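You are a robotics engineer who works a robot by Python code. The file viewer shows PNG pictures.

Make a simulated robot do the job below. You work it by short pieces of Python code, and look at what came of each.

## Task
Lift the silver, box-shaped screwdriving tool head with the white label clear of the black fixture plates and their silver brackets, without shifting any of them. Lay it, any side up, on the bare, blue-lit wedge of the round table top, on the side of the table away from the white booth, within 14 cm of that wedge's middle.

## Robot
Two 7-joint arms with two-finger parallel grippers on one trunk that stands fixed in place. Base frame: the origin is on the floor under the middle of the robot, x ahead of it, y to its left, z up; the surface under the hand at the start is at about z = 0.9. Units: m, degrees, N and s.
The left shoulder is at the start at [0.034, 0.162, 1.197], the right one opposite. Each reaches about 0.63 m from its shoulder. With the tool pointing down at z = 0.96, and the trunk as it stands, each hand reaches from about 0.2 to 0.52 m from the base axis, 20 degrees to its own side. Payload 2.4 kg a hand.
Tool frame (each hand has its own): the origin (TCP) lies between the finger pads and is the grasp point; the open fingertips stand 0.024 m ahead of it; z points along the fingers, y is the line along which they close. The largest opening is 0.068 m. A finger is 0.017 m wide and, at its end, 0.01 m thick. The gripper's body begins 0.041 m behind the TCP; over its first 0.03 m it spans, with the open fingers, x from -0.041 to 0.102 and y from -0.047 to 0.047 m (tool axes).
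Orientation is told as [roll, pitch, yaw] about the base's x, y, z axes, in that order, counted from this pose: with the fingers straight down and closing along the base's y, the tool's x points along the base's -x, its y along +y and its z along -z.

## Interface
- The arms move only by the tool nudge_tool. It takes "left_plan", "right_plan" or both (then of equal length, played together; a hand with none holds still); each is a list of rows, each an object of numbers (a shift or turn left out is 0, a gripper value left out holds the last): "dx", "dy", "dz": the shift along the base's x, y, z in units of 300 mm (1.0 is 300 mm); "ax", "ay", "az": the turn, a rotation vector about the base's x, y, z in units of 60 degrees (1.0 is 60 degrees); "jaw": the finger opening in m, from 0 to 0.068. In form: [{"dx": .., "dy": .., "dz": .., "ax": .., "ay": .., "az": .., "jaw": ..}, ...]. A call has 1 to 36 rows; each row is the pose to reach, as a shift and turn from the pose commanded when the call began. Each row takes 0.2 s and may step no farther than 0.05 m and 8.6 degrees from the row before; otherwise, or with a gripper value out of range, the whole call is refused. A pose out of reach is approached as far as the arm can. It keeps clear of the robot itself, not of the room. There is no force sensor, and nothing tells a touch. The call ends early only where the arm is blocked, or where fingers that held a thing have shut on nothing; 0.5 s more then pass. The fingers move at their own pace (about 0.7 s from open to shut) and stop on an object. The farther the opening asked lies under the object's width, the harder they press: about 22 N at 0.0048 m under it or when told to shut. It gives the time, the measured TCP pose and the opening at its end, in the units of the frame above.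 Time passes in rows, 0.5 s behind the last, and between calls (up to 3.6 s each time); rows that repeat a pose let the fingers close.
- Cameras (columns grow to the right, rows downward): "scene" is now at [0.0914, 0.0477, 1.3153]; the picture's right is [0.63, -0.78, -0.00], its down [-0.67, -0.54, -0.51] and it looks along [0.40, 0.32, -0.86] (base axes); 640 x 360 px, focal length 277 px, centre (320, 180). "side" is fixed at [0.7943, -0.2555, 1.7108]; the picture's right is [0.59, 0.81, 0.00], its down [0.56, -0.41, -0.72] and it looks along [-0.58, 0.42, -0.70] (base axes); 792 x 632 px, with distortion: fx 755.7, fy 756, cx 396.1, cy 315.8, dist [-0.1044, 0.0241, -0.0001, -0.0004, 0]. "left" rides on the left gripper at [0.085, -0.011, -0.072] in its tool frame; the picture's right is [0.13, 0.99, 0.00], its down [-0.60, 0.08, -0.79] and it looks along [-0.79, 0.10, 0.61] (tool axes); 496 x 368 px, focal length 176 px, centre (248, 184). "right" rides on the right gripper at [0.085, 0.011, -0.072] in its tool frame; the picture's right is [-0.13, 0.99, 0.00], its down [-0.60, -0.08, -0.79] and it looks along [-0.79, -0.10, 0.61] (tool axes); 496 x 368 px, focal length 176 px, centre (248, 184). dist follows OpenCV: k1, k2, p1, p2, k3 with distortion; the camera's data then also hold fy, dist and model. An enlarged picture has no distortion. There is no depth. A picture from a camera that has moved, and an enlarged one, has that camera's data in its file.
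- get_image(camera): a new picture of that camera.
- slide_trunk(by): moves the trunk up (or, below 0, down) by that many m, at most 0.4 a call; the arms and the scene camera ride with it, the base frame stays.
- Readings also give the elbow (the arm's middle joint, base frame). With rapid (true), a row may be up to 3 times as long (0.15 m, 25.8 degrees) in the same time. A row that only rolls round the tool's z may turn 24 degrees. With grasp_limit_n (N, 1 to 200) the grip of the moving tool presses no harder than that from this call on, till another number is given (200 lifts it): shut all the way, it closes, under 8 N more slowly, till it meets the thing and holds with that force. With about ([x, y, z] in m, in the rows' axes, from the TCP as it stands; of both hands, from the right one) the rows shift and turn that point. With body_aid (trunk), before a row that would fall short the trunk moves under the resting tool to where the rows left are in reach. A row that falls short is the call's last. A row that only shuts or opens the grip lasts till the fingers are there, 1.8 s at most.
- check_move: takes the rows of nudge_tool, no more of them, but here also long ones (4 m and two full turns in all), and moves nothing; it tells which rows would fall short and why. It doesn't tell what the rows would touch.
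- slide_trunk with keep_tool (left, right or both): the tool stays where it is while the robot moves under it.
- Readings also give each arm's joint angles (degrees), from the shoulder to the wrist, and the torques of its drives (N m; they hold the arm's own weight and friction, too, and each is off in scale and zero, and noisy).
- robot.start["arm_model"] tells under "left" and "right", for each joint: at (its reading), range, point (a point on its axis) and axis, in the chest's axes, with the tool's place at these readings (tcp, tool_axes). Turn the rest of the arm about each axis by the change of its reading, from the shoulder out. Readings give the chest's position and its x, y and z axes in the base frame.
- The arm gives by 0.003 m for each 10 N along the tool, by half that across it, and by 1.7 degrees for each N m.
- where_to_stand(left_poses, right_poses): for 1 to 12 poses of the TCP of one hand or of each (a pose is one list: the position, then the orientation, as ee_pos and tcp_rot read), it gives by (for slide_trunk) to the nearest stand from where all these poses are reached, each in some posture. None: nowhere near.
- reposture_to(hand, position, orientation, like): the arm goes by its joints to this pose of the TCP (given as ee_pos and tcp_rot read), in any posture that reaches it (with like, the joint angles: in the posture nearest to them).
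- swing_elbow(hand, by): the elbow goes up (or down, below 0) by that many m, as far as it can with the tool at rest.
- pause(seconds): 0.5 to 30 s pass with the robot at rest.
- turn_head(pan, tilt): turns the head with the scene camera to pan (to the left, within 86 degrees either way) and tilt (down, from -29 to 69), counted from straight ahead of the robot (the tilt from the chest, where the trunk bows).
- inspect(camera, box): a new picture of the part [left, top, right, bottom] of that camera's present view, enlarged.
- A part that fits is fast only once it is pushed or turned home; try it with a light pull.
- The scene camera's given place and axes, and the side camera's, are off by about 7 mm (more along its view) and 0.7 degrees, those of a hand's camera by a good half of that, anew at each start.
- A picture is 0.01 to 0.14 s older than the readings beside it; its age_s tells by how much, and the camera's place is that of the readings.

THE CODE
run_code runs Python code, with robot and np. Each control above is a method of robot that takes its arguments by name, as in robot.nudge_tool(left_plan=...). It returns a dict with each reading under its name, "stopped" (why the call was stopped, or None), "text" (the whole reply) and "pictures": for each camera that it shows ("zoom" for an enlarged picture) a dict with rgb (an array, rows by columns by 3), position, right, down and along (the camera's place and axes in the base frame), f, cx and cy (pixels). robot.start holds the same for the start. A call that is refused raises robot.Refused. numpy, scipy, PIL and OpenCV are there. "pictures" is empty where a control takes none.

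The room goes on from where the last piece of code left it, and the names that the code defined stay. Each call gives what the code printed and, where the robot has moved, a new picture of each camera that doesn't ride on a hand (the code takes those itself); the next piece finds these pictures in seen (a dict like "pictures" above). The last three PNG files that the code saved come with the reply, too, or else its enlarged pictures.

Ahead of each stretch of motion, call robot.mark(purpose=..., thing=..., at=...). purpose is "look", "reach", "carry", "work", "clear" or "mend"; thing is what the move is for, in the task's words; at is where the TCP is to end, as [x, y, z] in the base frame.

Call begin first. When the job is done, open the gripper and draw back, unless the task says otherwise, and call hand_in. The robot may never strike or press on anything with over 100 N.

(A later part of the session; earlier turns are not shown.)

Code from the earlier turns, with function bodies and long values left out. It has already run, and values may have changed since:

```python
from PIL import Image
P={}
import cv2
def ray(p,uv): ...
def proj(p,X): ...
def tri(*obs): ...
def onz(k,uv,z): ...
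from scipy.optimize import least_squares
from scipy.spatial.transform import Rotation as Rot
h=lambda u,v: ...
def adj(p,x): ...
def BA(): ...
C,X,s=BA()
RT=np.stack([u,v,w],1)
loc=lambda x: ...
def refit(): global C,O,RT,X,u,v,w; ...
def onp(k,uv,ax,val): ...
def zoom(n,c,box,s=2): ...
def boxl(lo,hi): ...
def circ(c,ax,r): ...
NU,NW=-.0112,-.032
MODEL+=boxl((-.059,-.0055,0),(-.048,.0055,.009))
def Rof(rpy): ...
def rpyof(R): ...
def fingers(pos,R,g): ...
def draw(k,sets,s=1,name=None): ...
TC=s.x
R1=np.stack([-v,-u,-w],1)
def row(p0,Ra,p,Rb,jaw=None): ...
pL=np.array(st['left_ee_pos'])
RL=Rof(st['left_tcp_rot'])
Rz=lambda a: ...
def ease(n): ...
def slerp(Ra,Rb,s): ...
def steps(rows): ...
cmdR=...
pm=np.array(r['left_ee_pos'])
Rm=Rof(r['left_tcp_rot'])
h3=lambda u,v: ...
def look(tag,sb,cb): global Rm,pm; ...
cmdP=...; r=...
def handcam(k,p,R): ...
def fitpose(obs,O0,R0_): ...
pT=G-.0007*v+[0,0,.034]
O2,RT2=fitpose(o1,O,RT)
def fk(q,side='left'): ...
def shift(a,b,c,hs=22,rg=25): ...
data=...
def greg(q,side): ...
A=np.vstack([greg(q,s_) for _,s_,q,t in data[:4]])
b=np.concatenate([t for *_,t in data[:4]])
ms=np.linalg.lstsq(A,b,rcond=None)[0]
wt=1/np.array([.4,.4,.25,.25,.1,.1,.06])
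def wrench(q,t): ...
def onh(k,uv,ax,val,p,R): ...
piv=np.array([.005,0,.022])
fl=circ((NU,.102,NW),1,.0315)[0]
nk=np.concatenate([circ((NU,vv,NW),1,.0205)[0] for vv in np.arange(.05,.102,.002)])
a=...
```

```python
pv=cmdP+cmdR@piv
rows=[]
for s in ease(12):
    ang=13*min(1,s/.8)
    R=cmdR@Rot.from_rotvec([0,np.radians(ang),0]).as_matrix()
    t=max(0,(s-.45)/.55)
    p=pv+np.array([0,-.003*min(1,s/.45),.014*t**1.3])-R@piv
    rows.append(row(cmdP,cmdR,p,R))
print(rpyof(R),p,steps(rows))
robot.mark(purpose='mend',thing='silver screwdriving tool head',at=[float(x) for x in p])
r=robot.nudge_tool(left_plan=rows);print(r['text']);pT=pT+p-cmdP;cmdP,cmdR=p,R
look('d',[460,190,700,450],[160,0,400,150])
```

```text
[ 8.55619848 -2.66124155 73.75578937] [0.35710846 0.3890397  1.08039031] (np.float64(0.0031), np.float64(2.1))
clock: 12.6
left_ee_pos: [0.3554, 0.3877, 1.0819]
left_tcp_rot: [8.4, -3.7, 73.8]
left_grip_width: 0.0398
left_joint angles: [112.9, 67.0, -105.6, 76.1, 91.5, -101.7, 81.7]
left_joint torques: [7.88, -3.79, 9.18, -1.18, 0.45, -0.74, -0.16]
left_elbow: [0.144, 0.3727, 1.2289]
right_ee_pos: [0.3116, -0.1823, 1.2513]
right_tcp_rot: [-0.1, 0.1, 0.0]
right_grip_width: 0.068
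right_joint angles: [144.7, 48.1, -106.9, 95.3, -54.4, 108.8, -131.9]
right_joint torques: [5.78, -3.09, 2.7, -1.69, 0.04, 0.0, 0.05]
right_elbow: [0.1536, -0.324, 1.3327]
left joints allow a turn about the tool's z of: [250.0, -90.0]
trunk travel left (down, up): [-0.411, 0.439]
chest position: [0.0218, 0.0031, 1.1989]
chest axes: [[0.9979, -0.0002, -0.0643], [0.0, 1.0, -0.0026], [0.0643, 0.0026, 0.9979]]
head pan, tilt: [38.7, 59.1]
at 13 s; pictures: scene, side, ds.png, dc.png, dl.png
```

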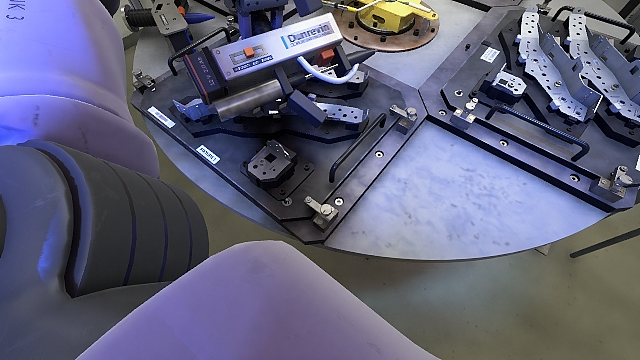

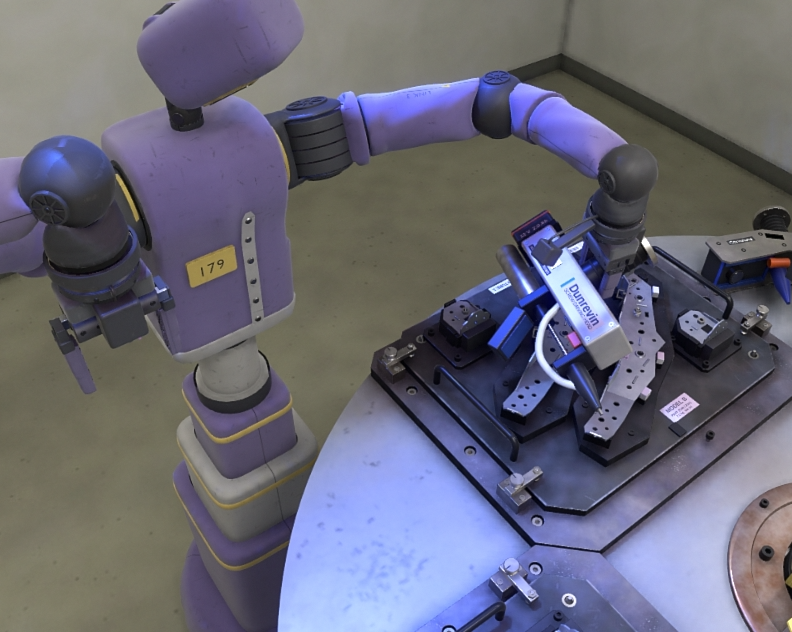

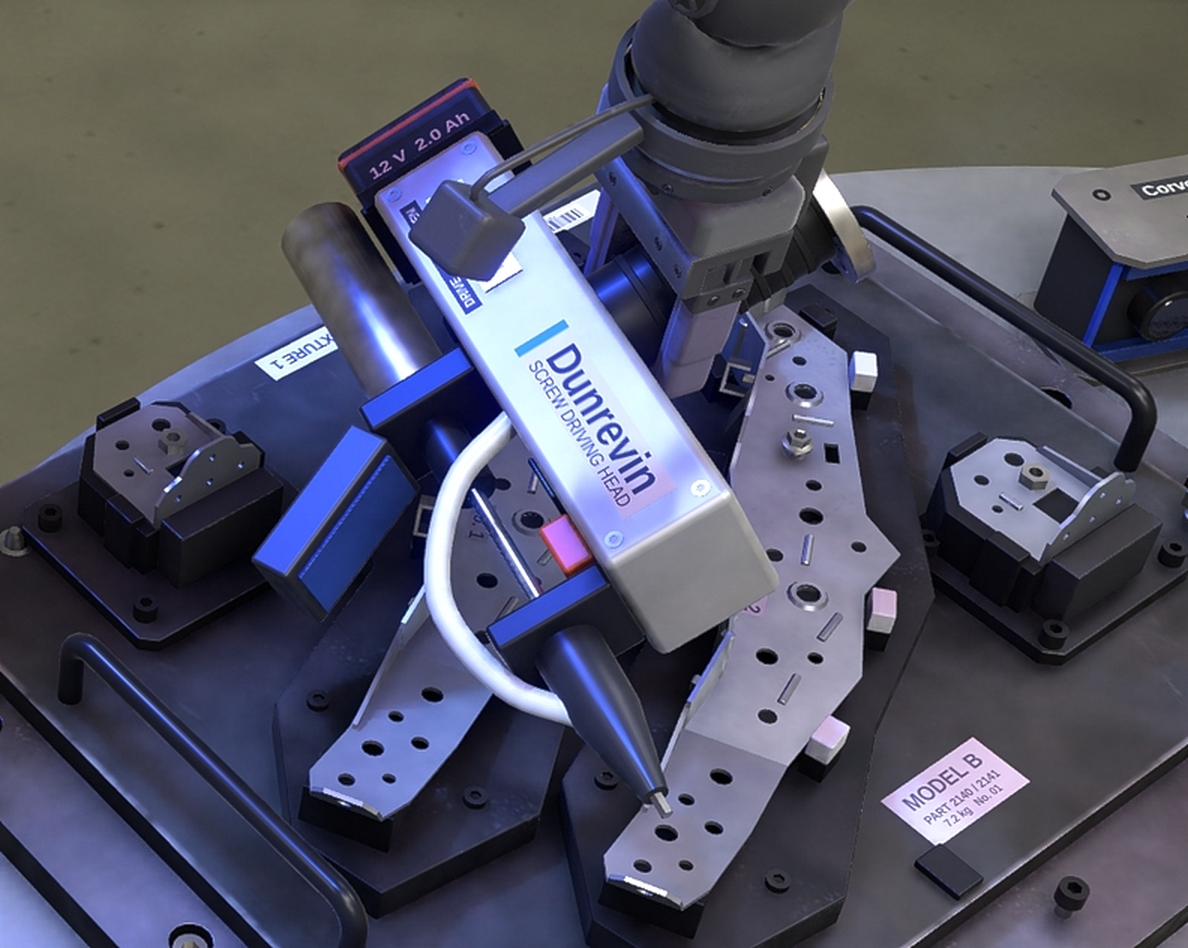

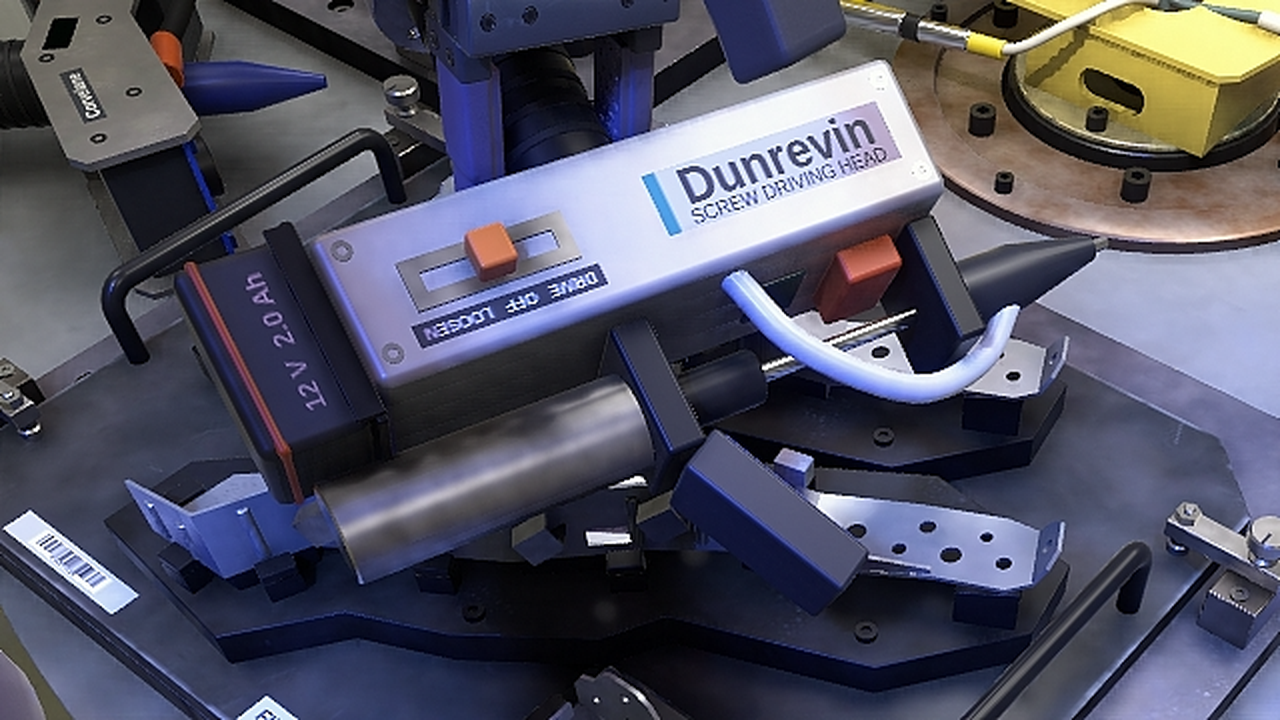

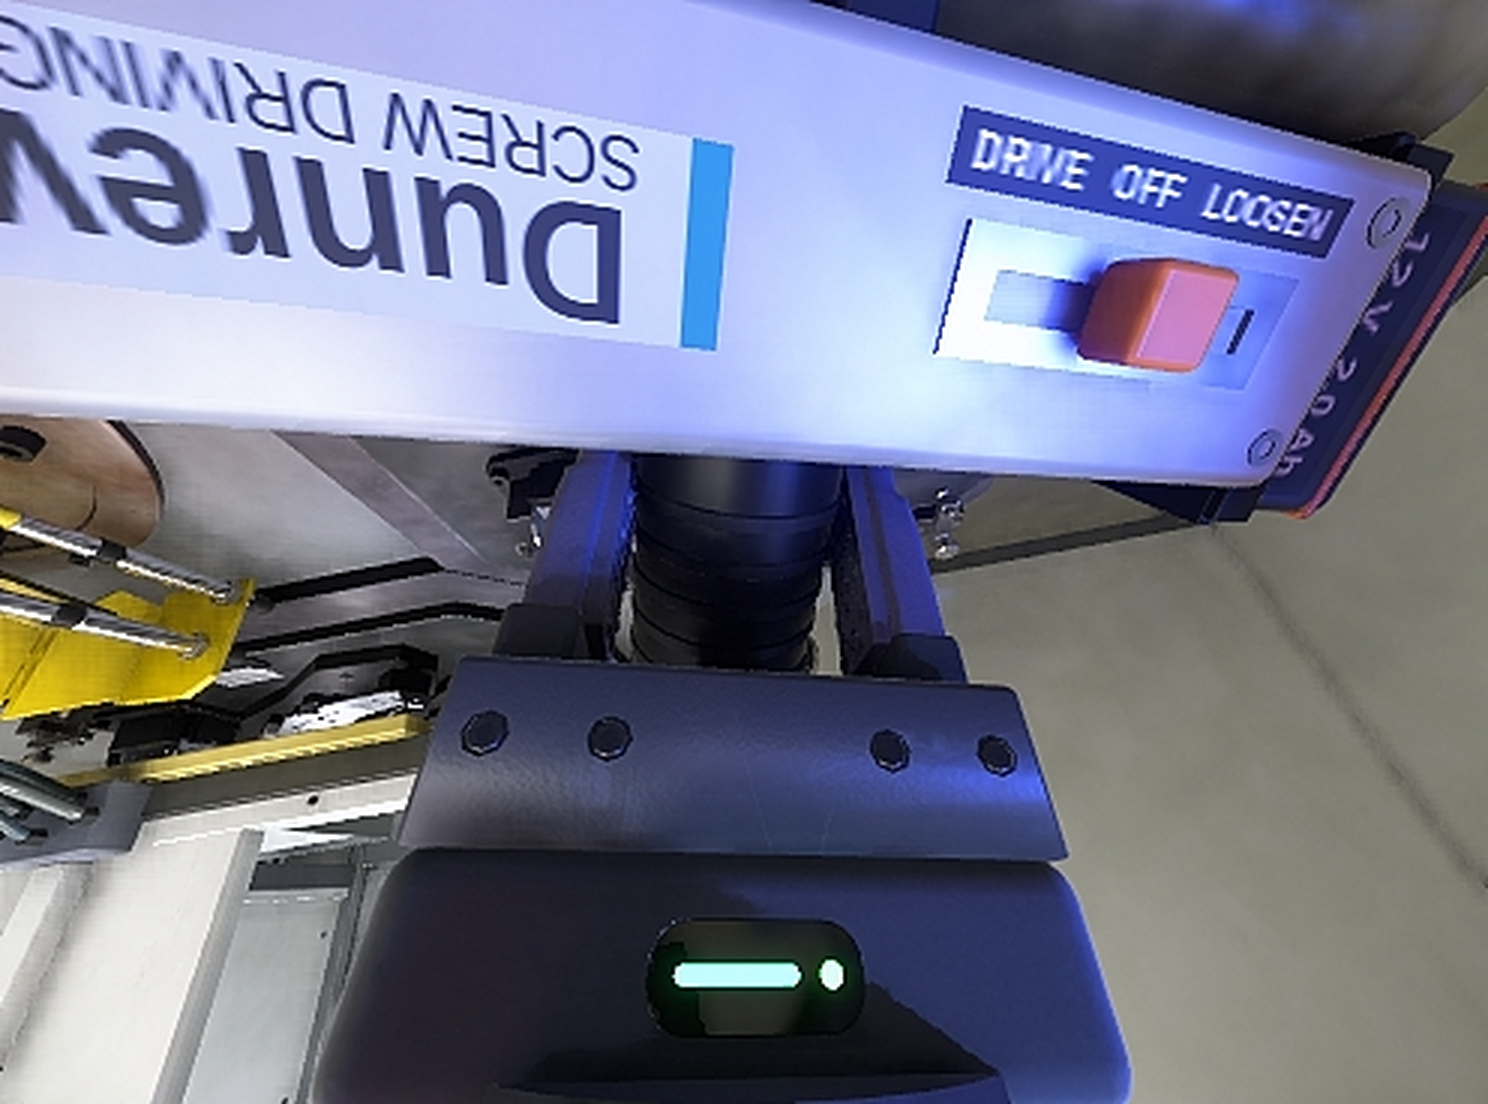

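```python
h15=lambda u,v:((u+.5)/1.5-.5,(v+.5)/1.5-.5)
print(pT,pm);pT=(pT+pm)/2
handcam('dl',pT,Rm)
o1=[('ds','bc',h15(395,195)),('ds','bn',h15(469,148)),('ds','fc',h15(614,539)),('ds','fn',h15(700,488)),('ds','l1',h15(515,348)),('ds','l2',h15(563,320)),('ds','tip',h15(666,814)),
('dc','bc',h(393,353)),('dc','bn',h(341,251)),('dc','fc',h(922,172)),('dc','fn',h(879,81)),('dc','l1',h(671,235)),('dc','l2',h(640,176)),('dc','tip',h(1107,243))]
o2=[('dl','bc',h3(1388,222)),('dl','bn',h3(1264,447)),('dl','l1',h3(735,147)),('dl','l2',h3(715,351)),('dl','d1',h3(965,105)),('dl','d2',h3(946,181)),('dl','d3',h3(1328,258)),('dl','d4',h3(1355,201))]
for o in(o2,o1):
    O3,RT3=fitpose(o,O2,RT2);print(O3,Rot.from_matrix(RT3).as_euler('xyz',degrees=True),'rel',np.degrees(Rot.from_matrix((R1.T@RT).T@(Rm.T@RT3)).as_rotvec()),'TCP in tool',(pT-O3)@RT3)
f_=(fl@RT3.T+O3-pT)@Rm;print('flange top',f_[f_[:,2].argmin()],'tip edge',(pT+Rm@[.0085,0,.024]-O3)@RT3)
print(wrench(r['left_joint angles'],r['left_joint torques'])[0].round(2))
PTS=np.concatenate(MODEL+circ((-.126,-.047,NW),0,.017)+[np.array([[.06,-.085,-.02],[.09,-.088,-.025],[.12,-.07,-.03]])])
print('lowest',(PTS@RT3.T+O3)[:,2].min())
foot=np.array([[a,b] for a in(-.095,.095) for b in(-.02,.02)])
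best=[]
for yaw in range(-55,-14,5):
    b_=None;R=Rz(yaw)[:2,:2]
    for x in np.arange(.33,.45,.002):
        for y in np.arange(-.07,.06,.002):
            q=PTS[:,:2]@R.T+[x,y];c1=.535-q[:,0].max();c2=.136-q[:,1].max();c3=TC[2]-np.linalg.norm(foot@R.T+[x,y]-TC[:2],axis=1).max()
            sc=min(c1,c2,c3*.8)
            if b_ is None or sc>b_[0]:b_=(sc,yaw,x,y,c1,c2,c3)
    print(np.round(b_,3))
zoom('t2c','side',[500,310,670,450],1)
for n,c in dict(br1end=(85,415),br1=(140,345),br2=(520,450),br2b=(640,190)).items():print(n,shift('t2','t2c',c))
zoom('ds2','side',[570,200,690,315],1)
```

```text
[0.35458012 0.38729691 1.08184798] [0.3554 0.3877 1.0819]
res [ 0.8  0.1 -0.3  0.8 -0.4 -0.9  0.7  0.1 -0.7  0.8  0.9  0.1 -0.6 -0.9
 -0.1 -0.1]
[0.34623247 0.33549413 1.08545211] [ 30.03925164   1.20109345 -19.88961246] rel [26.60662595 -8.16878975 -1.97366983] TCP in tool [-0.00938007  0.04302304 -0.02924005]
res [-0.6 -1.   1.2 -0.1 -1.  -0.5  0.1  0.7 -1.5  0.6  0.3 -0.5  1.7  3.2
 -0.7 -0.2 -0.2 -0.1 -0.3 -0.5 -0.1  0.1 -0.4  0.7  0.2  0.9  1.4 -1. ]
[0.34554091 0.33583987 1.08507888] [ 29.0651229    1.26785534 -20.26947441] rel [25.66713618 -8.18925144 -2.42709182] TCP in tool [-0.00895927  0.04356458 -0.0281074 ]
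flange top [-0.04078356  0.00193696 -0.0499961 ] tip edge [-0.01142608  0.02548149 -0.04586034]
[ 8.39  2.1  19.08 -1.11  1.71  0.15]
lowest 0.9781455741480412
[ 2.90e-02 -5.50e+01  4.04e-01 -2.40e-02  2.90e-02  2.90e-02  3.70e-02]
[ 3.40e-02 -5.00e+01  4.02e-01 -2.40e-02  3.60e-02  3.40e-02  4.30e-02]
[ 4.00e-02 -4.50e+01  4.02e-01 -2.40e-02  4.10e-02  4.00e-02  5.10e-02]
[ 3.80e-02 -4.00e+01  3.94e-01 -1.60e-02  3.90e-02  3.90e-02  4.80e-02]
[ 3.1e-02 -3.5e+01  3.9e-01 -1.2e-02  3.1e-02  3.3e-02  3.9e-02]
[ 2.50e-02 -3.00e+01  3.84e-01 -6.00e-03  2.60e-02  2.50e-02  3.10e-02]
[ 1.9e-02 -2.5e+01  3.8e-01 -2.0e-03  1.9e-02  2.0e-02  2.3e-02]
[ 1.30e-02 -2.00e+01  3.76e-01  4.00e-03  1.30e-02  1.40e-02  1.70e-02]
[ 9.00e-03 -1.50e+01  3.72e-01  8.00e-03  9.00e-03  1.10e-02  1.10e-02]
br1end (10.5, -2.5, 0.98)
br1 (9.25, -2.75, 0.98)
br2 (0.25, -0.25, 0.99)
br2b (-0.75, 0.75, 0.99)
at 13 s; pictures: t2c.png, ds2.png
```

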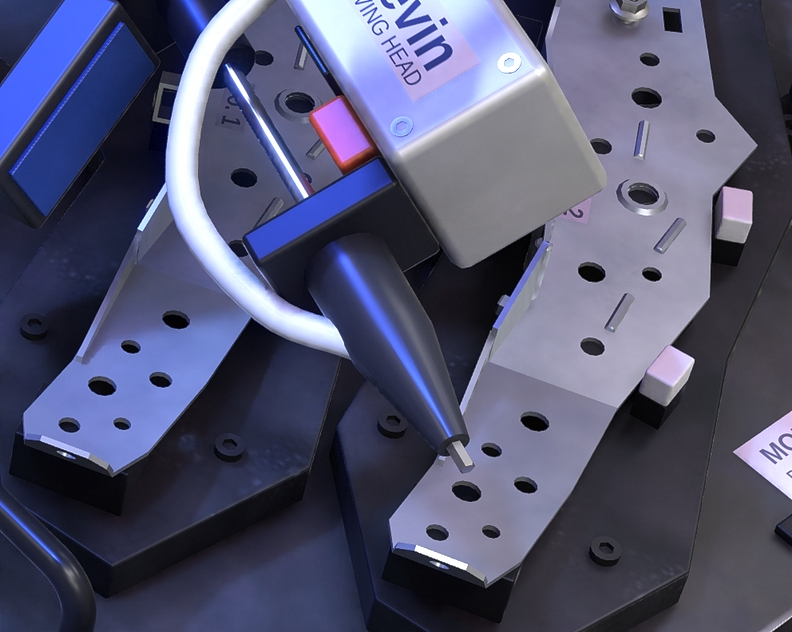

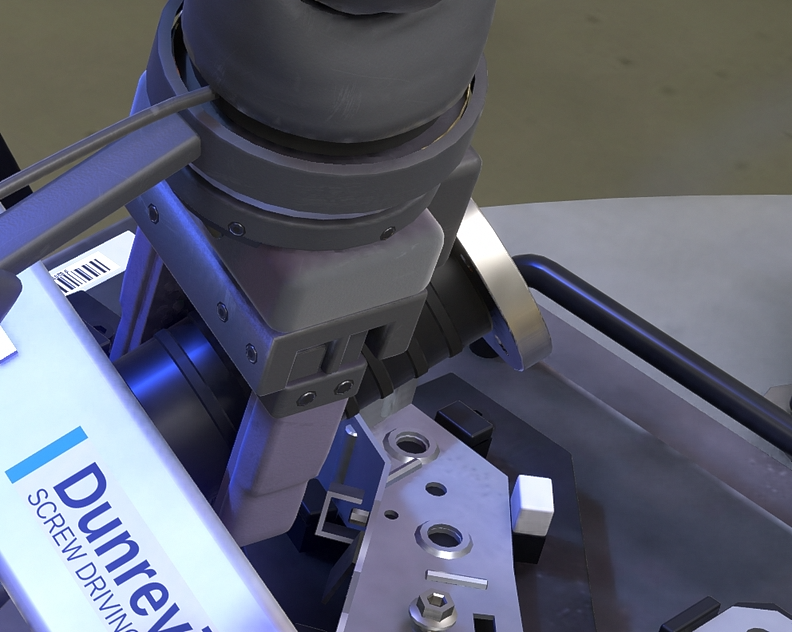

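```python
Oa=np.array([.346,.3356,1.0853]);Ea=np.array([29.6,1.2,-20.1]);Ra=Rot.from_euler('xyz',Ea,degrees=True).as_matrix()
Tin=(pT-Oa)@Ra;Rin=Ra.T@cmdR;off=cmdP-pT
Ob=np.array([.399,-.020,.964+.016]);Eb=np.array([3.,0,-43])
from scipy.interpolate import BSpline
cp=np.array([Oa,Oa+[0,0,.04],Oa+[0,-.01,.062],[.365,.19,1.148],[.397,.0,1.125],Ob+[0,0,.09],Ob])
sp=BSpline(np.r_[[0]*3,np.linspace(0,1,len(cp)-2),[1]*3],cp,3)
tt=np.linspace(0,1,600);pp=sp(tt);L=np.r_[0,np.cumsum(np.linalg.norm(np.diff(pp,axis=0)*[1,1,1.4],axis=1))];L/=L[-1]
sm=lambda s,a,b:(lambda t:t*t*(3-2*t))(np.clip((s-a)/(b-a),0,1))
def hmap(q):
    x,y=q[:,0],q[:,1];z=np.full(len(q),.9)
    z[(y>.125)|(x>.525)]=.965;z[(y>.165)|(x>.565)]=.985;z[y>.235]=1.005
    return z
rows=[];poses=[]
for s in ease(30):
    Os=sp(np.interp(s,L,tt));E=Ea+(Eb-Ea)*[sm(s,.55,1.0),sm(s,.5,1),sm(s,.15,.75)]
    Rs=Rot.from_euler('xyz',E,degrees=True).as_matrix()
    p=Os+Rs@Tin+off;R=Rs@Rin;rows.append(row(cmdP,cmdR,p,R));poses.append((p,R))
    q=PTS@Rs.T+Os;print(Os.round(3),E.round(0),(q[:,2]-hmap(q)).min().round(3))
print(steps(rows),p,rpyof(R))
Rf=Rz(-43);pf=np.array([.399,-.02,.962])+Rf@Tin+off
print(robot.check_move(left_plan=rows+[row(cmdP,cmdR,pf,Rf@Rin),row(cmdP,cmdR,pf+[0,0,.1],Rf@Rin)])['text'])
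```

```text
[0.346 0.336 1.086] [ 30.   1. -20.] -0.026
[0.346 0.336 1.09 ] [ 30.   1. -20.] -0.023
[0.346 0.335 1.096] [ 30.   1. -20.] -0.017
[0.346 0.335 1.103] [ 30.   1. -20.] -0.009
[0.346 0.334 1.113] [ 30.   1. -20.] 0.001
[0.346 0.331 1.125] [ 30.   1. -20.] 0.012
[0.347 0.321 1.136] [ 30.   1. -20.] 0.024
[0.35  0.301 1.143] [ 30.   1. -20.] 0.05
[0.353 0.278 1.146] [ 30.   1. -21.] 0.053
[0.356 0.253 1.147] [ 30.   1. -22.] 0.054
[0.36  0.226 1.146] [ 30.   1. -24.] 0.074
[0.365 0.198 1.145] [ 30.   1. -26.] 0.075
[0.369 0.169 1.143] [ 30.   1. -28.] 0.081
[0.374 0.139 1.14 ] [ 30.   1. -31.] 0.09
[0.379 0.109 1.137] [ 30.   1. -34.] 0.087
[0.384 0.08  1.132] [ 30.   1. -37.] 0.101
[0.388 0.052 1.125] [ 29.   1. -40.] 0.102
[0.392 0.026 1.115] [ 26.   1. -41.] 0.104
[0.395 0.005 1.101] [ 22.   1. -43.] 0.101
[ 0.397 -0.007  1.084] [ 19.   1. -43.] 0.094
[ 0.398 -0.013  1.066] [ 15.   0. -43.] 0.084
[ 0.399 -0.016  1.049] [ 11.   0. -43.] 0.074
[ 0.399 -0.018  1.034] [  8.   0. -43.] 0.065
[ 0.399 -0.019  1.02 ] [  6.   0. -43.] 0.054
[ 0.399 -0.02   1.008] [  5.   0. -43.] 0.042
[ 0.399 -0.02   0.998] [  4.   0. -43.] 0.033
[ 0.399 -0.02   0.99 ] [  3.   0. -43.] 0.025
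[ 0.399 -0.02   0.985] [  3.   0. -43.] 0.019
[ 0.399 -0.02   0.981] [  3.   0. -43.] 0.016
[ 0.399 -0.02   0.98 ] [  3.   0. -43.] 0.015
(np.float64(0.0318), np.float64(3.97)) [0.42480156 0.02060271 0.95207168] [ 9.27260594 23.95471628 51.27547966]
left hand would fall short: row 26, 27, 28, 29, 30, 31, 32 (row 26: the arm is stretched; short by 0.008 m and 1.0 degrees; the last pose is in reach with the trunk moved by -0.05 m; with body_aid the robot looks for a place from which the rows are in reach)
at 13 s; pictures: scene, side
```

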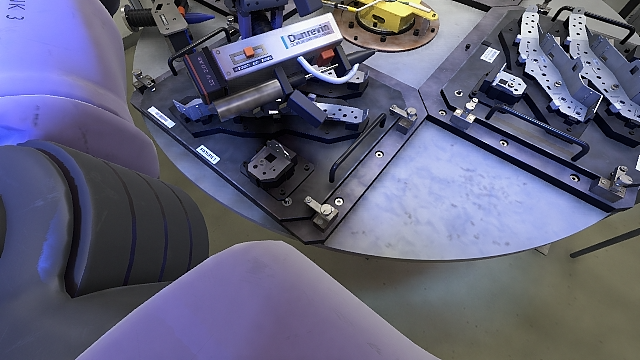

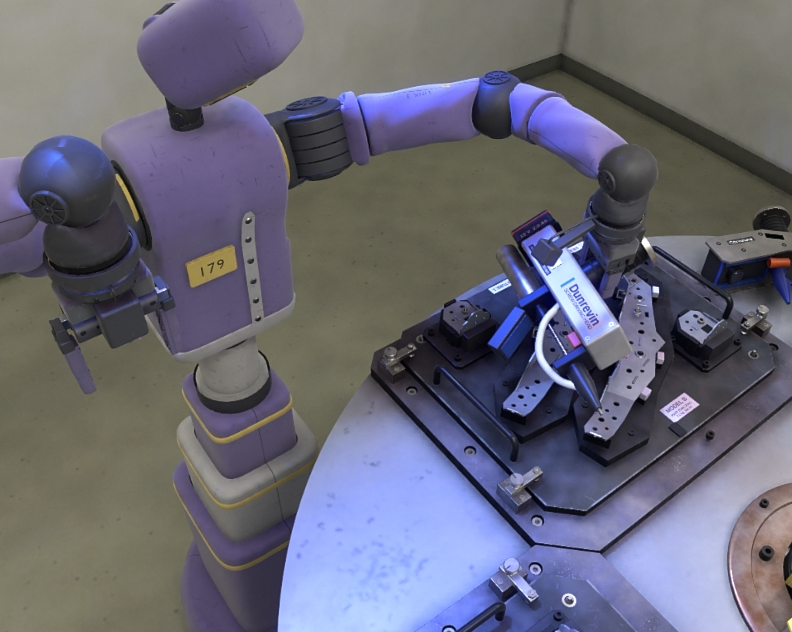

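```python
def carry(Ob,Eb,n=30,verbose=False):
    cp=np.array([Oa,Oa+[0,0,.04],Oa+[0,-.005,.064],[.36,.19,1.135],[Ob[0]-.003,Ob[1]+.015,1.10],Ob+[0,0,.07],Ob])
    sp=BSpline(np.r_[[0]*3,np.linspace(0,1,len(cp)-2),[1]*3],cp,3)
    pp=sp(tt);L=np.r_[0,np.cumsum(np.linalg.norm(np.diff(pp,axis=0)*[1,1,1.4],axis=1))];L/=L[-1]
    rows=[];cl=[]
    for s in ease(n):
        Os=sp(np.interp(s,L,tt));E=Ea+(Eb-Ea)*[sm(s,.55,1.0),sm(s,.5,1),sm(s,.15,.75)]
        Rs=Rot.from_euler('xyz',E,degrees=True).as_matrix()
        p=Os+Rs@Tin+off;R=Rs@Rin;rows.append(row(cmdP,cmdR,p,R))
        q=PTS@Rs.T+Os;cl.append((q[:,2]-hmap(q)).min())
    if verbose:print(np.round(cl,3))
    return rows,p,R
for yaw,x,y in[(-40,.388,-.014),(-37,.385,-.011),(-35,.383,-.009),(-32,.380,-.008),(-30,.378,-.006)]:
    rows,p,R=carry(np.array([x,y,.98]),np.array([3.,0,yaw]))
    Rf=Rz(yaw);pf=np.array([x,y,.960])+Rf@Tin+off;q=PTS@Rf.T+[x,y,0]
    print(yaw,x,y,np.round([.535-q[:,0].max(),.136-q[:,1].max(),TC[2]-np.linalg.norm(foot@Rf[:2,:2].T+[x,y]-TC[:2],axis=1).max(),np.linalg.norm(pf-.166*(Rf@Rin)[:,2]-[.034,.162,1.197])],3),robot.check_move(left_plan=rows+[row(cmdP,cmdR,pf,Rf@Rin),row(cmdP,cmdR,pf+[0,0,.1],Rf@Rin)])['text'])
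```

```text
-40 0.388 -0.014 [0.045 0.037 0.044 0.468] every row is in reach
-37 0.385 -0.011 [0.041 0.034 0.039 0.459] every row is in reach
-35 0.383 -0.009 [0.038 0.03  0.035 0.453] every row is in reach
-32 0.38 -0.008 [0.034 0.028 0.029 0.445] every row is in reach
-30 0.378 -0.006 [0.032 0.025 0.026 0.439] every row is in reach
at 13 s; pictures: scene, side
```

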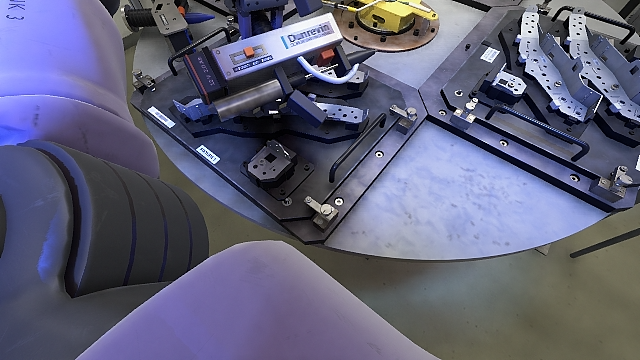

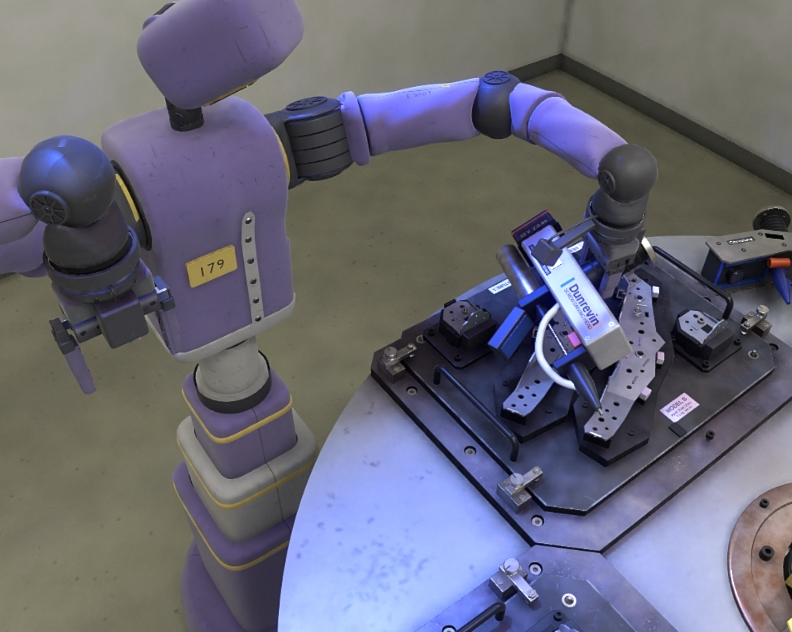

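```python
Ob=np.array([.384,-.010,.982]);Eb=np.array([2.,0,-35.5])
rows,p,R=carry(Ob,Eb,30,True);print(steps(rows))
robot.mark(purpose='carry',thing='silver screwdriving tool head',at=[float(p[0]),float(p[1]),.934])
r=robot.nudge_tool(left_plan=rows);print(r['text']);cmdP,cmdR=p,R;pT=p-off;print(pT,rpyof(R))
look('e',[270,390,570,632],[300,90,620,270])
```

```text
[-0.026 -0.023 -0.018 -0.01  -0.001  0.01   0.022  0.048  0.049  0.048
  0.066  0.063  0.062  0.077  0.072  0.074  0.079  0.078  0.091  0.074
  0.082  0.073  0.065  0.053  0.043  0.034  0.027  0.021  0.018  0.017]
(np.float64(0.0291), np.float64(4.1))
clock: 19.1
left_ee_pos: [0.4031, 0.0277, 0.954]
left_tcp_rot: [9.4, 24.5, 58.6]
left_grip_width: 0.0398
left_joint angles: [83.2, 12.4, -94.6, 50.3, 111.7, -85.5, 91.6]
left_joint torques: [10.54, -1.01, 9.13, 1.65, 3.03, -0.6, 0.01]
left_elbow: [0.2682, 0.1884, 1.1533]
right_ee_pos: [0.3125, -0.1859, 1.2502]
right_tcp_rot: [0.0, 0.1, 0.0]
right_grip_width: 0.068
right_joint angles: [144.9, 47.7, -106.7, 95.2, -54.1, 109.0, -131.5]
right_joint torques: [5.63, -2.72, 2.82, -1.97, 0.0, 0.02, 0.04]
right_elbow: [0.1531, -0.3212, 1.3335]
left joints allow a turn about the tool's z of: [260.0, -90.0]
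trunk travel left (down, up): [-0.411, 0.439]
chest position: [0.0229, -0.0019, 1.1977]
chest axes: [[0.9978, 0.0001, -0.0655], [0.0, 1.0, 0.0009], [0.0655, -0.0009, 0.9978]]
head pan, tilt: [38.7, 59.1]
[0.40211004 0.03143728 0.95477893] [ 9.35482864 24.95191141 58.80951717]
at 19 s; pictures: scene, side, es.png, ec.png, el.png
```

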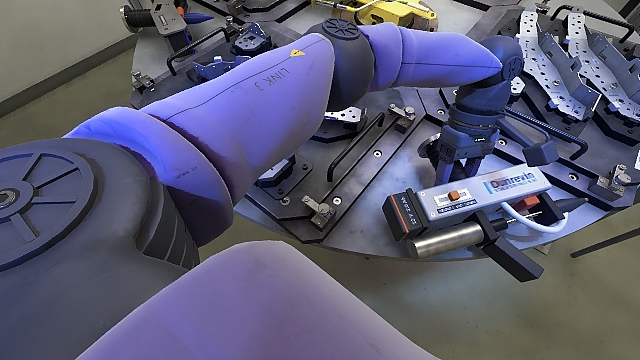

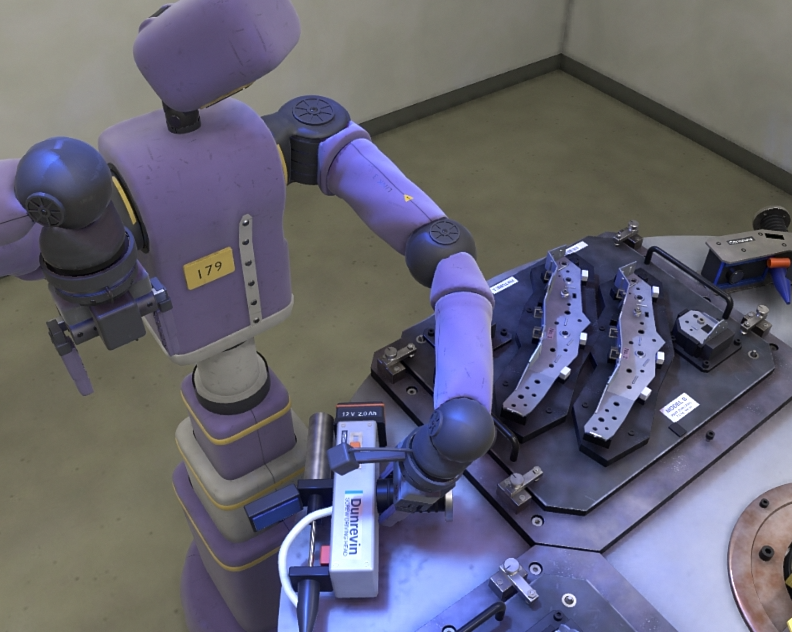

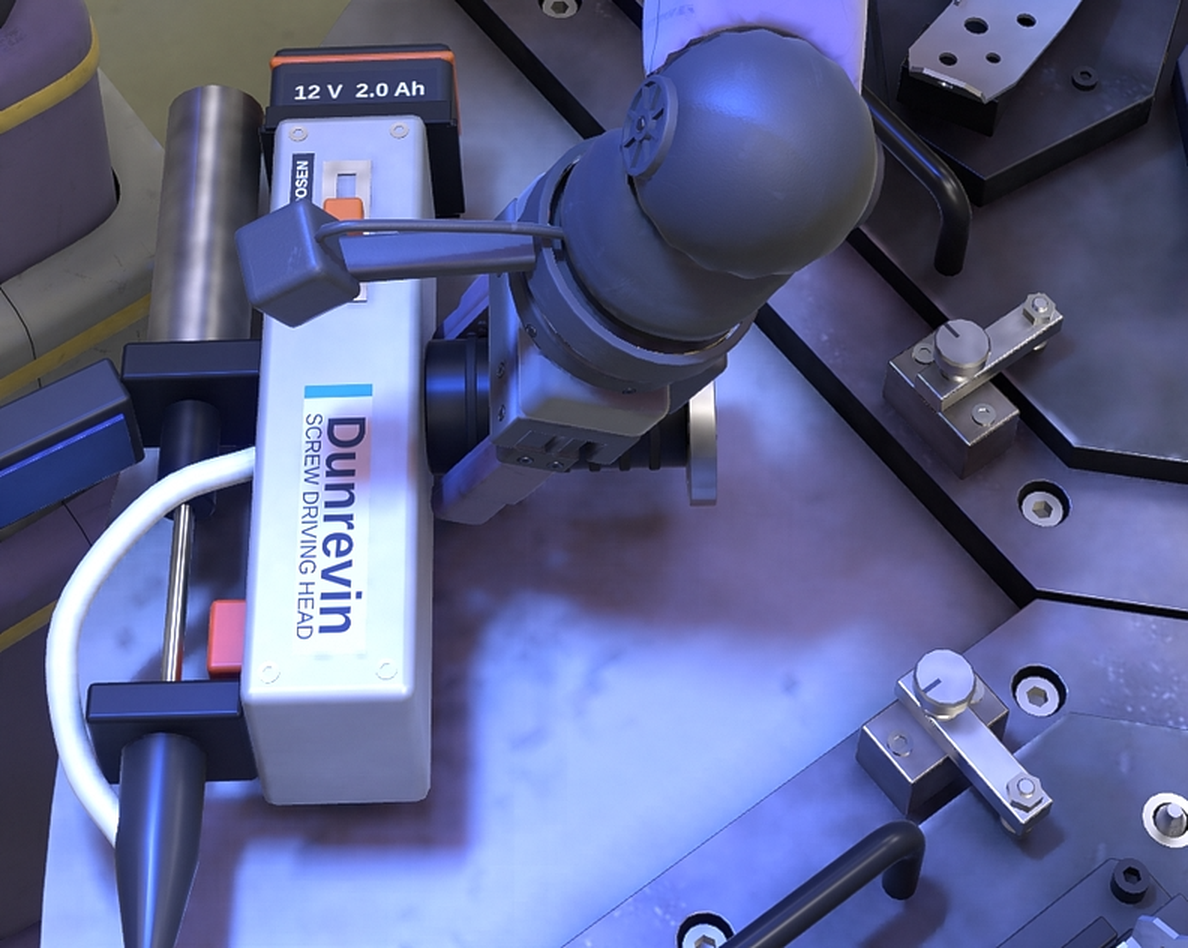

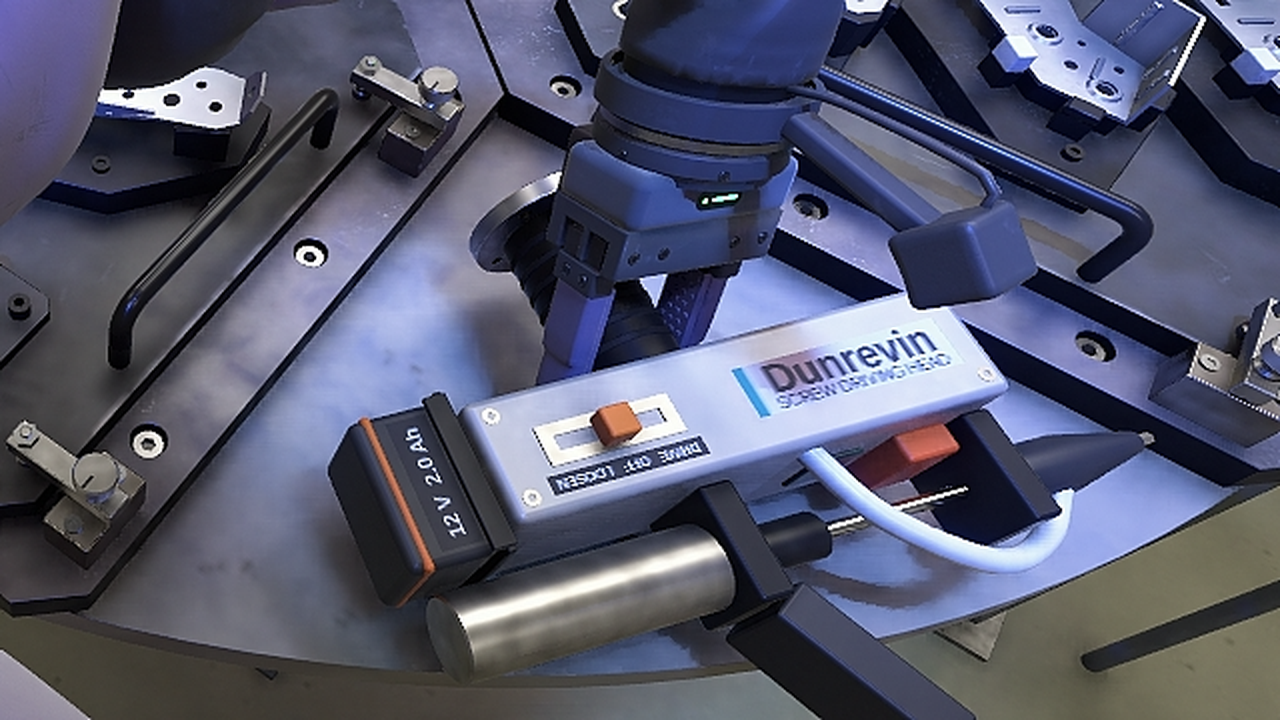

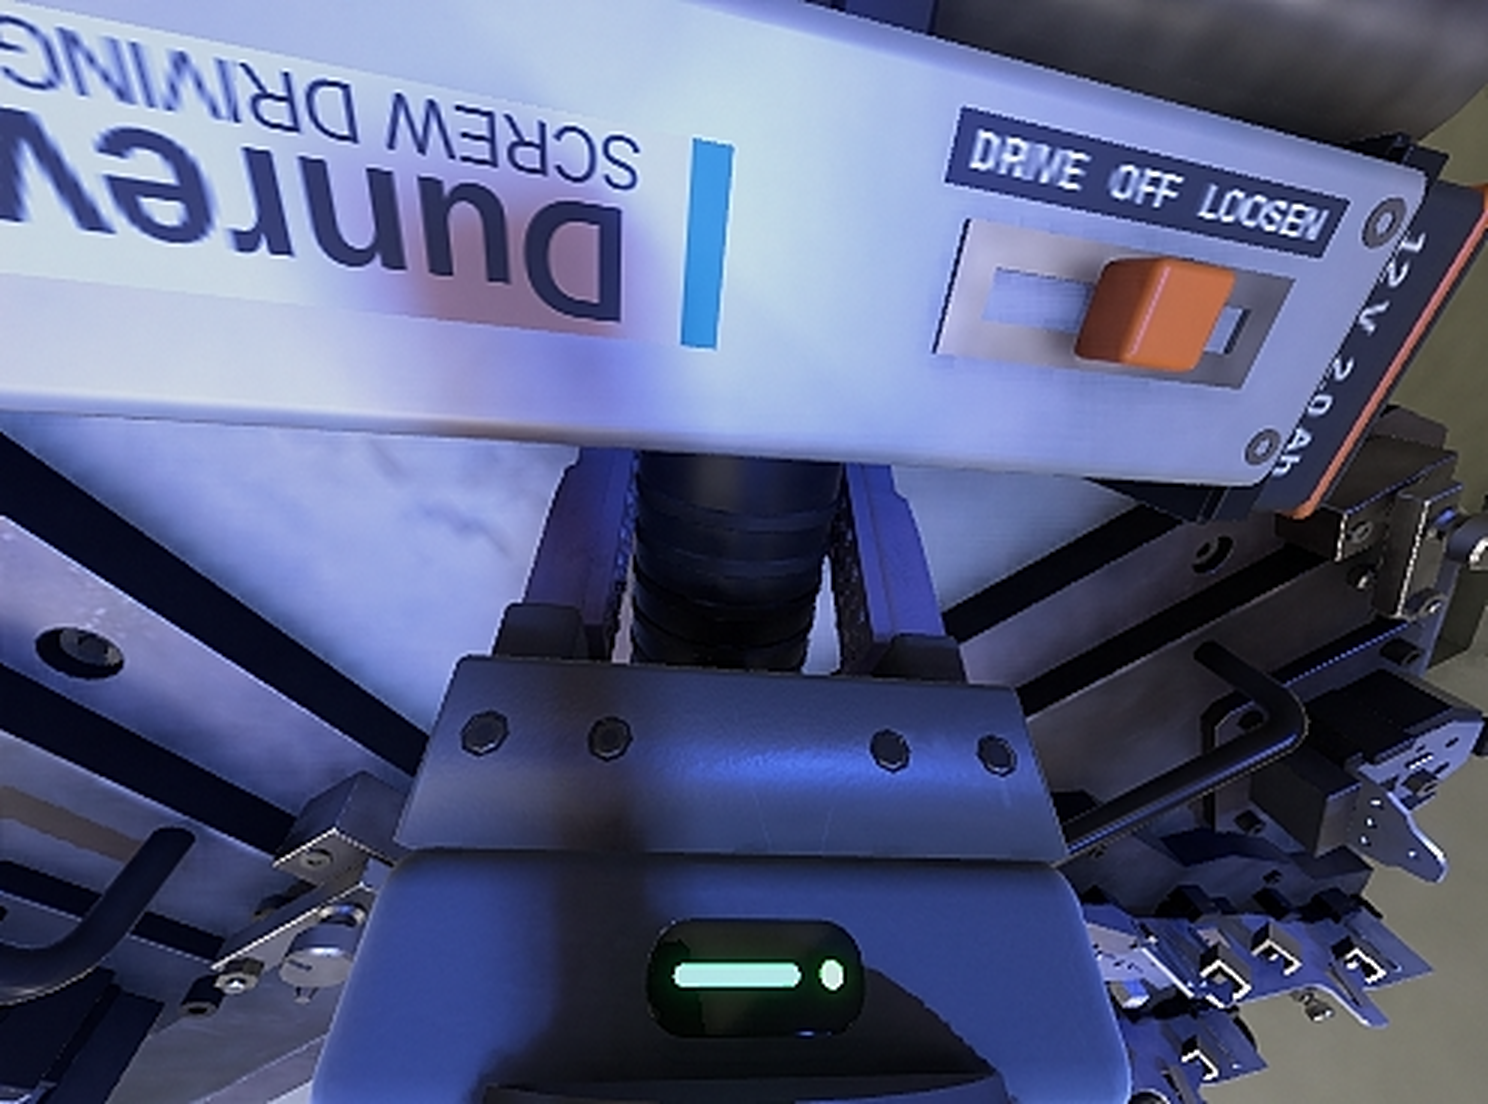

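```python
def recal(k,obs):
    raw=dict(P[k]);XX=np.array([X[n] for n in obs]);UV=np.array(list(obs.values()))
    s=least_squares(lambda x:np.r_[(proj(adj(raw,x),XX)-UV).ravel()/.6,x[:3]/.0015,x[3:]/np.radians(.1)],np.zeros(6));P[k]=adj(raw,s.x);print(s.x.round(4),s.fun.round(1))
recal('ec',{'b1m':h(310,256),'b1o':h(148,443),'b2i':h(563,88),'b2m':h(809,209),'b2o':h(1094,348),'k1':h(439,79),'k1o':h(96,471)})
o1=[('es','bc',h15(298,134)),('es','bn',h15(399,131)),('es','fc',h15(269,672)),('es','fn',h15(386,670)),('es','l1',h15(304,385)),('es','l2',h15(372,384)),
('ec','bc',h(532,498)),('ec','bn',h(491,416)),('ec','fc',h(986,374)),('ec','l1',h(763,417)),('ec','l2',h(730,370)),('ec','tip',h(1153,437))]
O4,RT4=fitpose(o1,Ob,Rz(-35.5));print(O4,Rot.from_matrix(RT4).as_euler('xyz',degrees=True),(PTS@RT4.T+O4)[:,2].min())
for q in[(270,804),(425,801)]:print(onh('es',h15(*q),0,.097,O4,RT4))
W4=[l@RT4.T+O4 for l in MODEL];draw('es',[(W4,(0,255,0))],1.5);draw('ec',[(W4,(0,255,0))],2)
print(wrench(r['left_joint angles'],r['left_joint torques'])[0].round(2))
```

```text
[-0.0008 -0.0001 -0.0001 -0.0004 -0.0007 -0.0001] [-0.2 -0.2 -0.7 -0.4  1.5 -0.   1.1 -1.  -0.8 -0.5 -0.2  1.7 -0.3  0.5
 -0.5 -0.1 -0.1 -0.3 -0.4 -0. ]
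res [-0.6 -0.8  0.3  0.3 -0.6 -0.2 -0.   0.2 -0.6  0.5 -0.5  0.4 -0.3 -0.7
 -1.  -0.2  0.1 -0.8 -0.6 -0.2  0.1 -0.1 -0.4 -1.1]
[ 0.38326855 -0.01413178  0.98061664] [  1.08132023   0.17766023 -35.73700494] 0.9158904342405089
[ 0.097  -0.0201 -0.0665]
[ 0.097   0.0243 -0.066 ]
[-9.47  0.37 15.71 -1.75 -0.04  0.67]
at 19 s; pictures: o_es.png, o_ec.png
```

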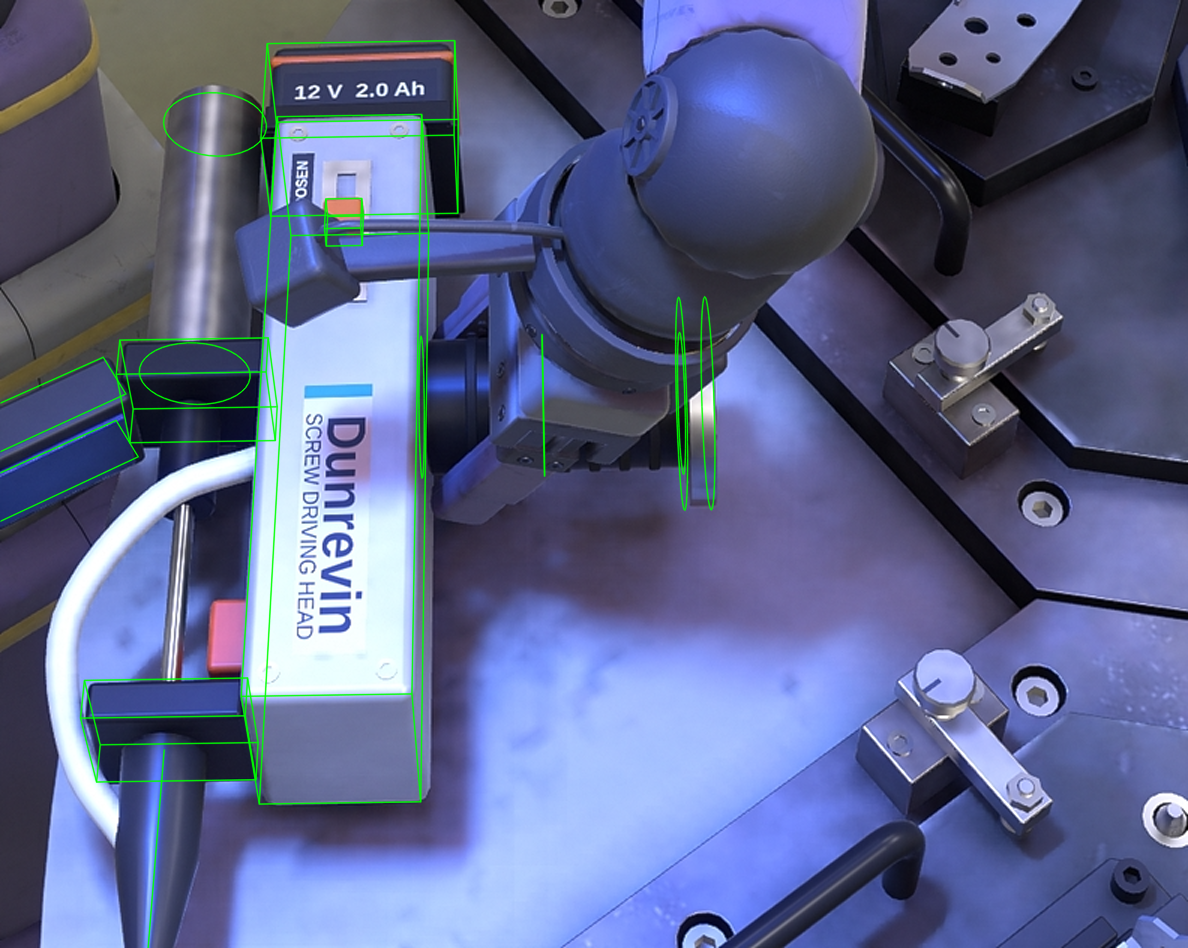

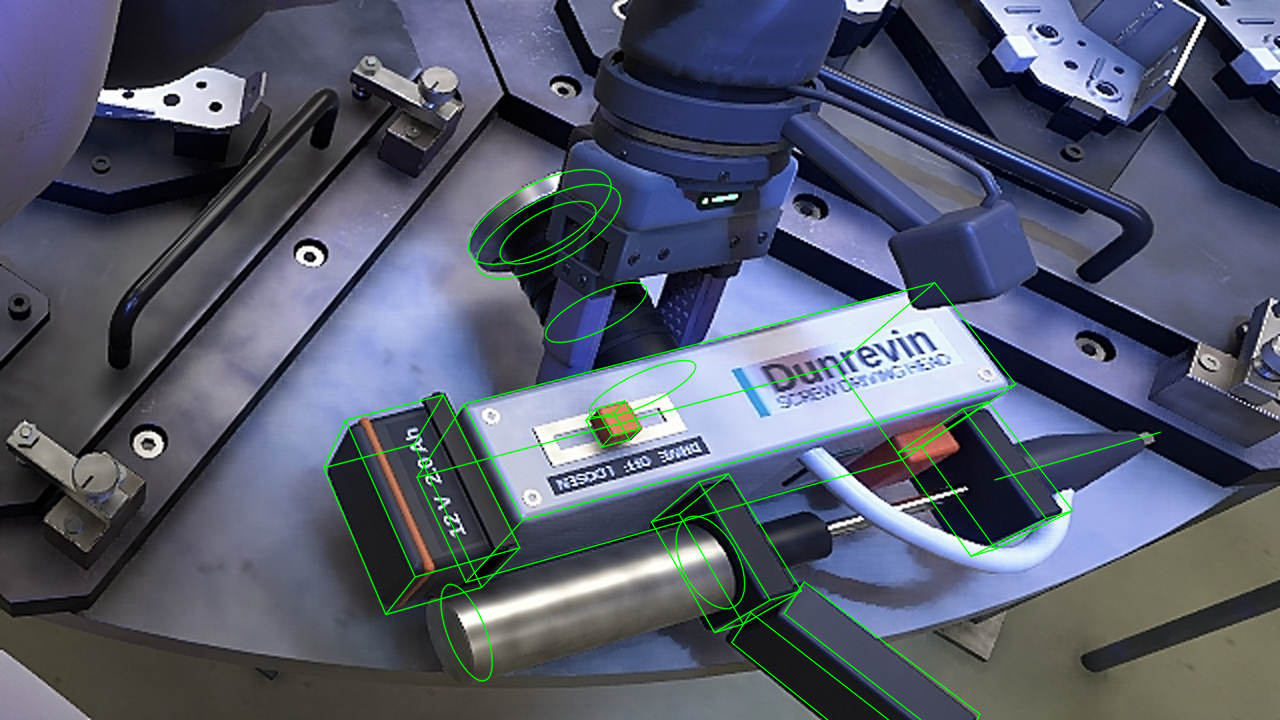

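```python
rows=[];u4=RT4[:,0]
for s in ease(8):
    Rr=Rot.from_rotvec(-u4*np.radians(1.9)*min(1,s/.6)).as_matrix()
    p=O4+np.array([.001*min(1,s/.6),.004*min(1,s/.6),-.0185*s])+Rr@(cmdP-O4);R=Rr@cmdR;rows.append(row(cmdP,cmdR,p,R))
ck=robot.check_move(left_plan=rows)['text'];print(ck)
if 'every row' in ck:
    r=robot.nudge_tool(left_plan=rows);print(r['text']);cmdP,cmdR=p,R;print(p-off,rpyof(R))
    print(wrench(r['left_joint angles'],r['left_joint torques'])[0].round(2))
    look('f',[270,390,570,632],[300,90,620,270])
```

```text
every row is in reach
clock: 20.8
left_ee_pos: [0.4044, 0.0304, 0.9376]
left_tcp_rot: [9.4, 27.1, 59.0]
left_grip_width: 0.0398
left_joint angles: [80.1, 10.3, -93.6, 43.0, 112.4, -85.9, 86.0]
left_joint torques: [7.67, -0.82, 5.57, 1.11, 1.85, -0.7, 0.0]
left_elbow: [0.2676, 0.1783, 1.1416]
right_ee_pos: [0.3102, -0.1856, 1.2513]
right_tcp_rot: [0.0, 0.1, 0.0]
right_grip_width: 0.068
right_joint angles: [144.8, 47.7, -106.8, 95.0, -54.1, 108.9, -131.7]
right_joint torques: [5.46, -3.17, 2.44, -1.9, -0.04, -0.07, -0.02]
right_elbow: [0.1531, -0.3212, 1.3335]
left joints allow a turn about the tool's z of: [260.0, -90.0]
trunk travel left (down, up): [-0.411, 0.439]
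chest position: [0.0197, -0.0011, 1.1976]
chest axes: [[0.9979, 0.0001, -0.0641], [-0.0001, 1.0, 0.0008], [0.0641, -0.0008, 0.9979]]
head pan, tilt: [38.7, 59.1]
[0.40255995 0.0346816  0.93462024] [ 9.52370921 26.84581991 58.88918359]
[-5.68  0.04  4.31 -1.24  0.43  0.36]
at 21 s; pictures: scene, side, fs.png, fc.png, fl.png
```

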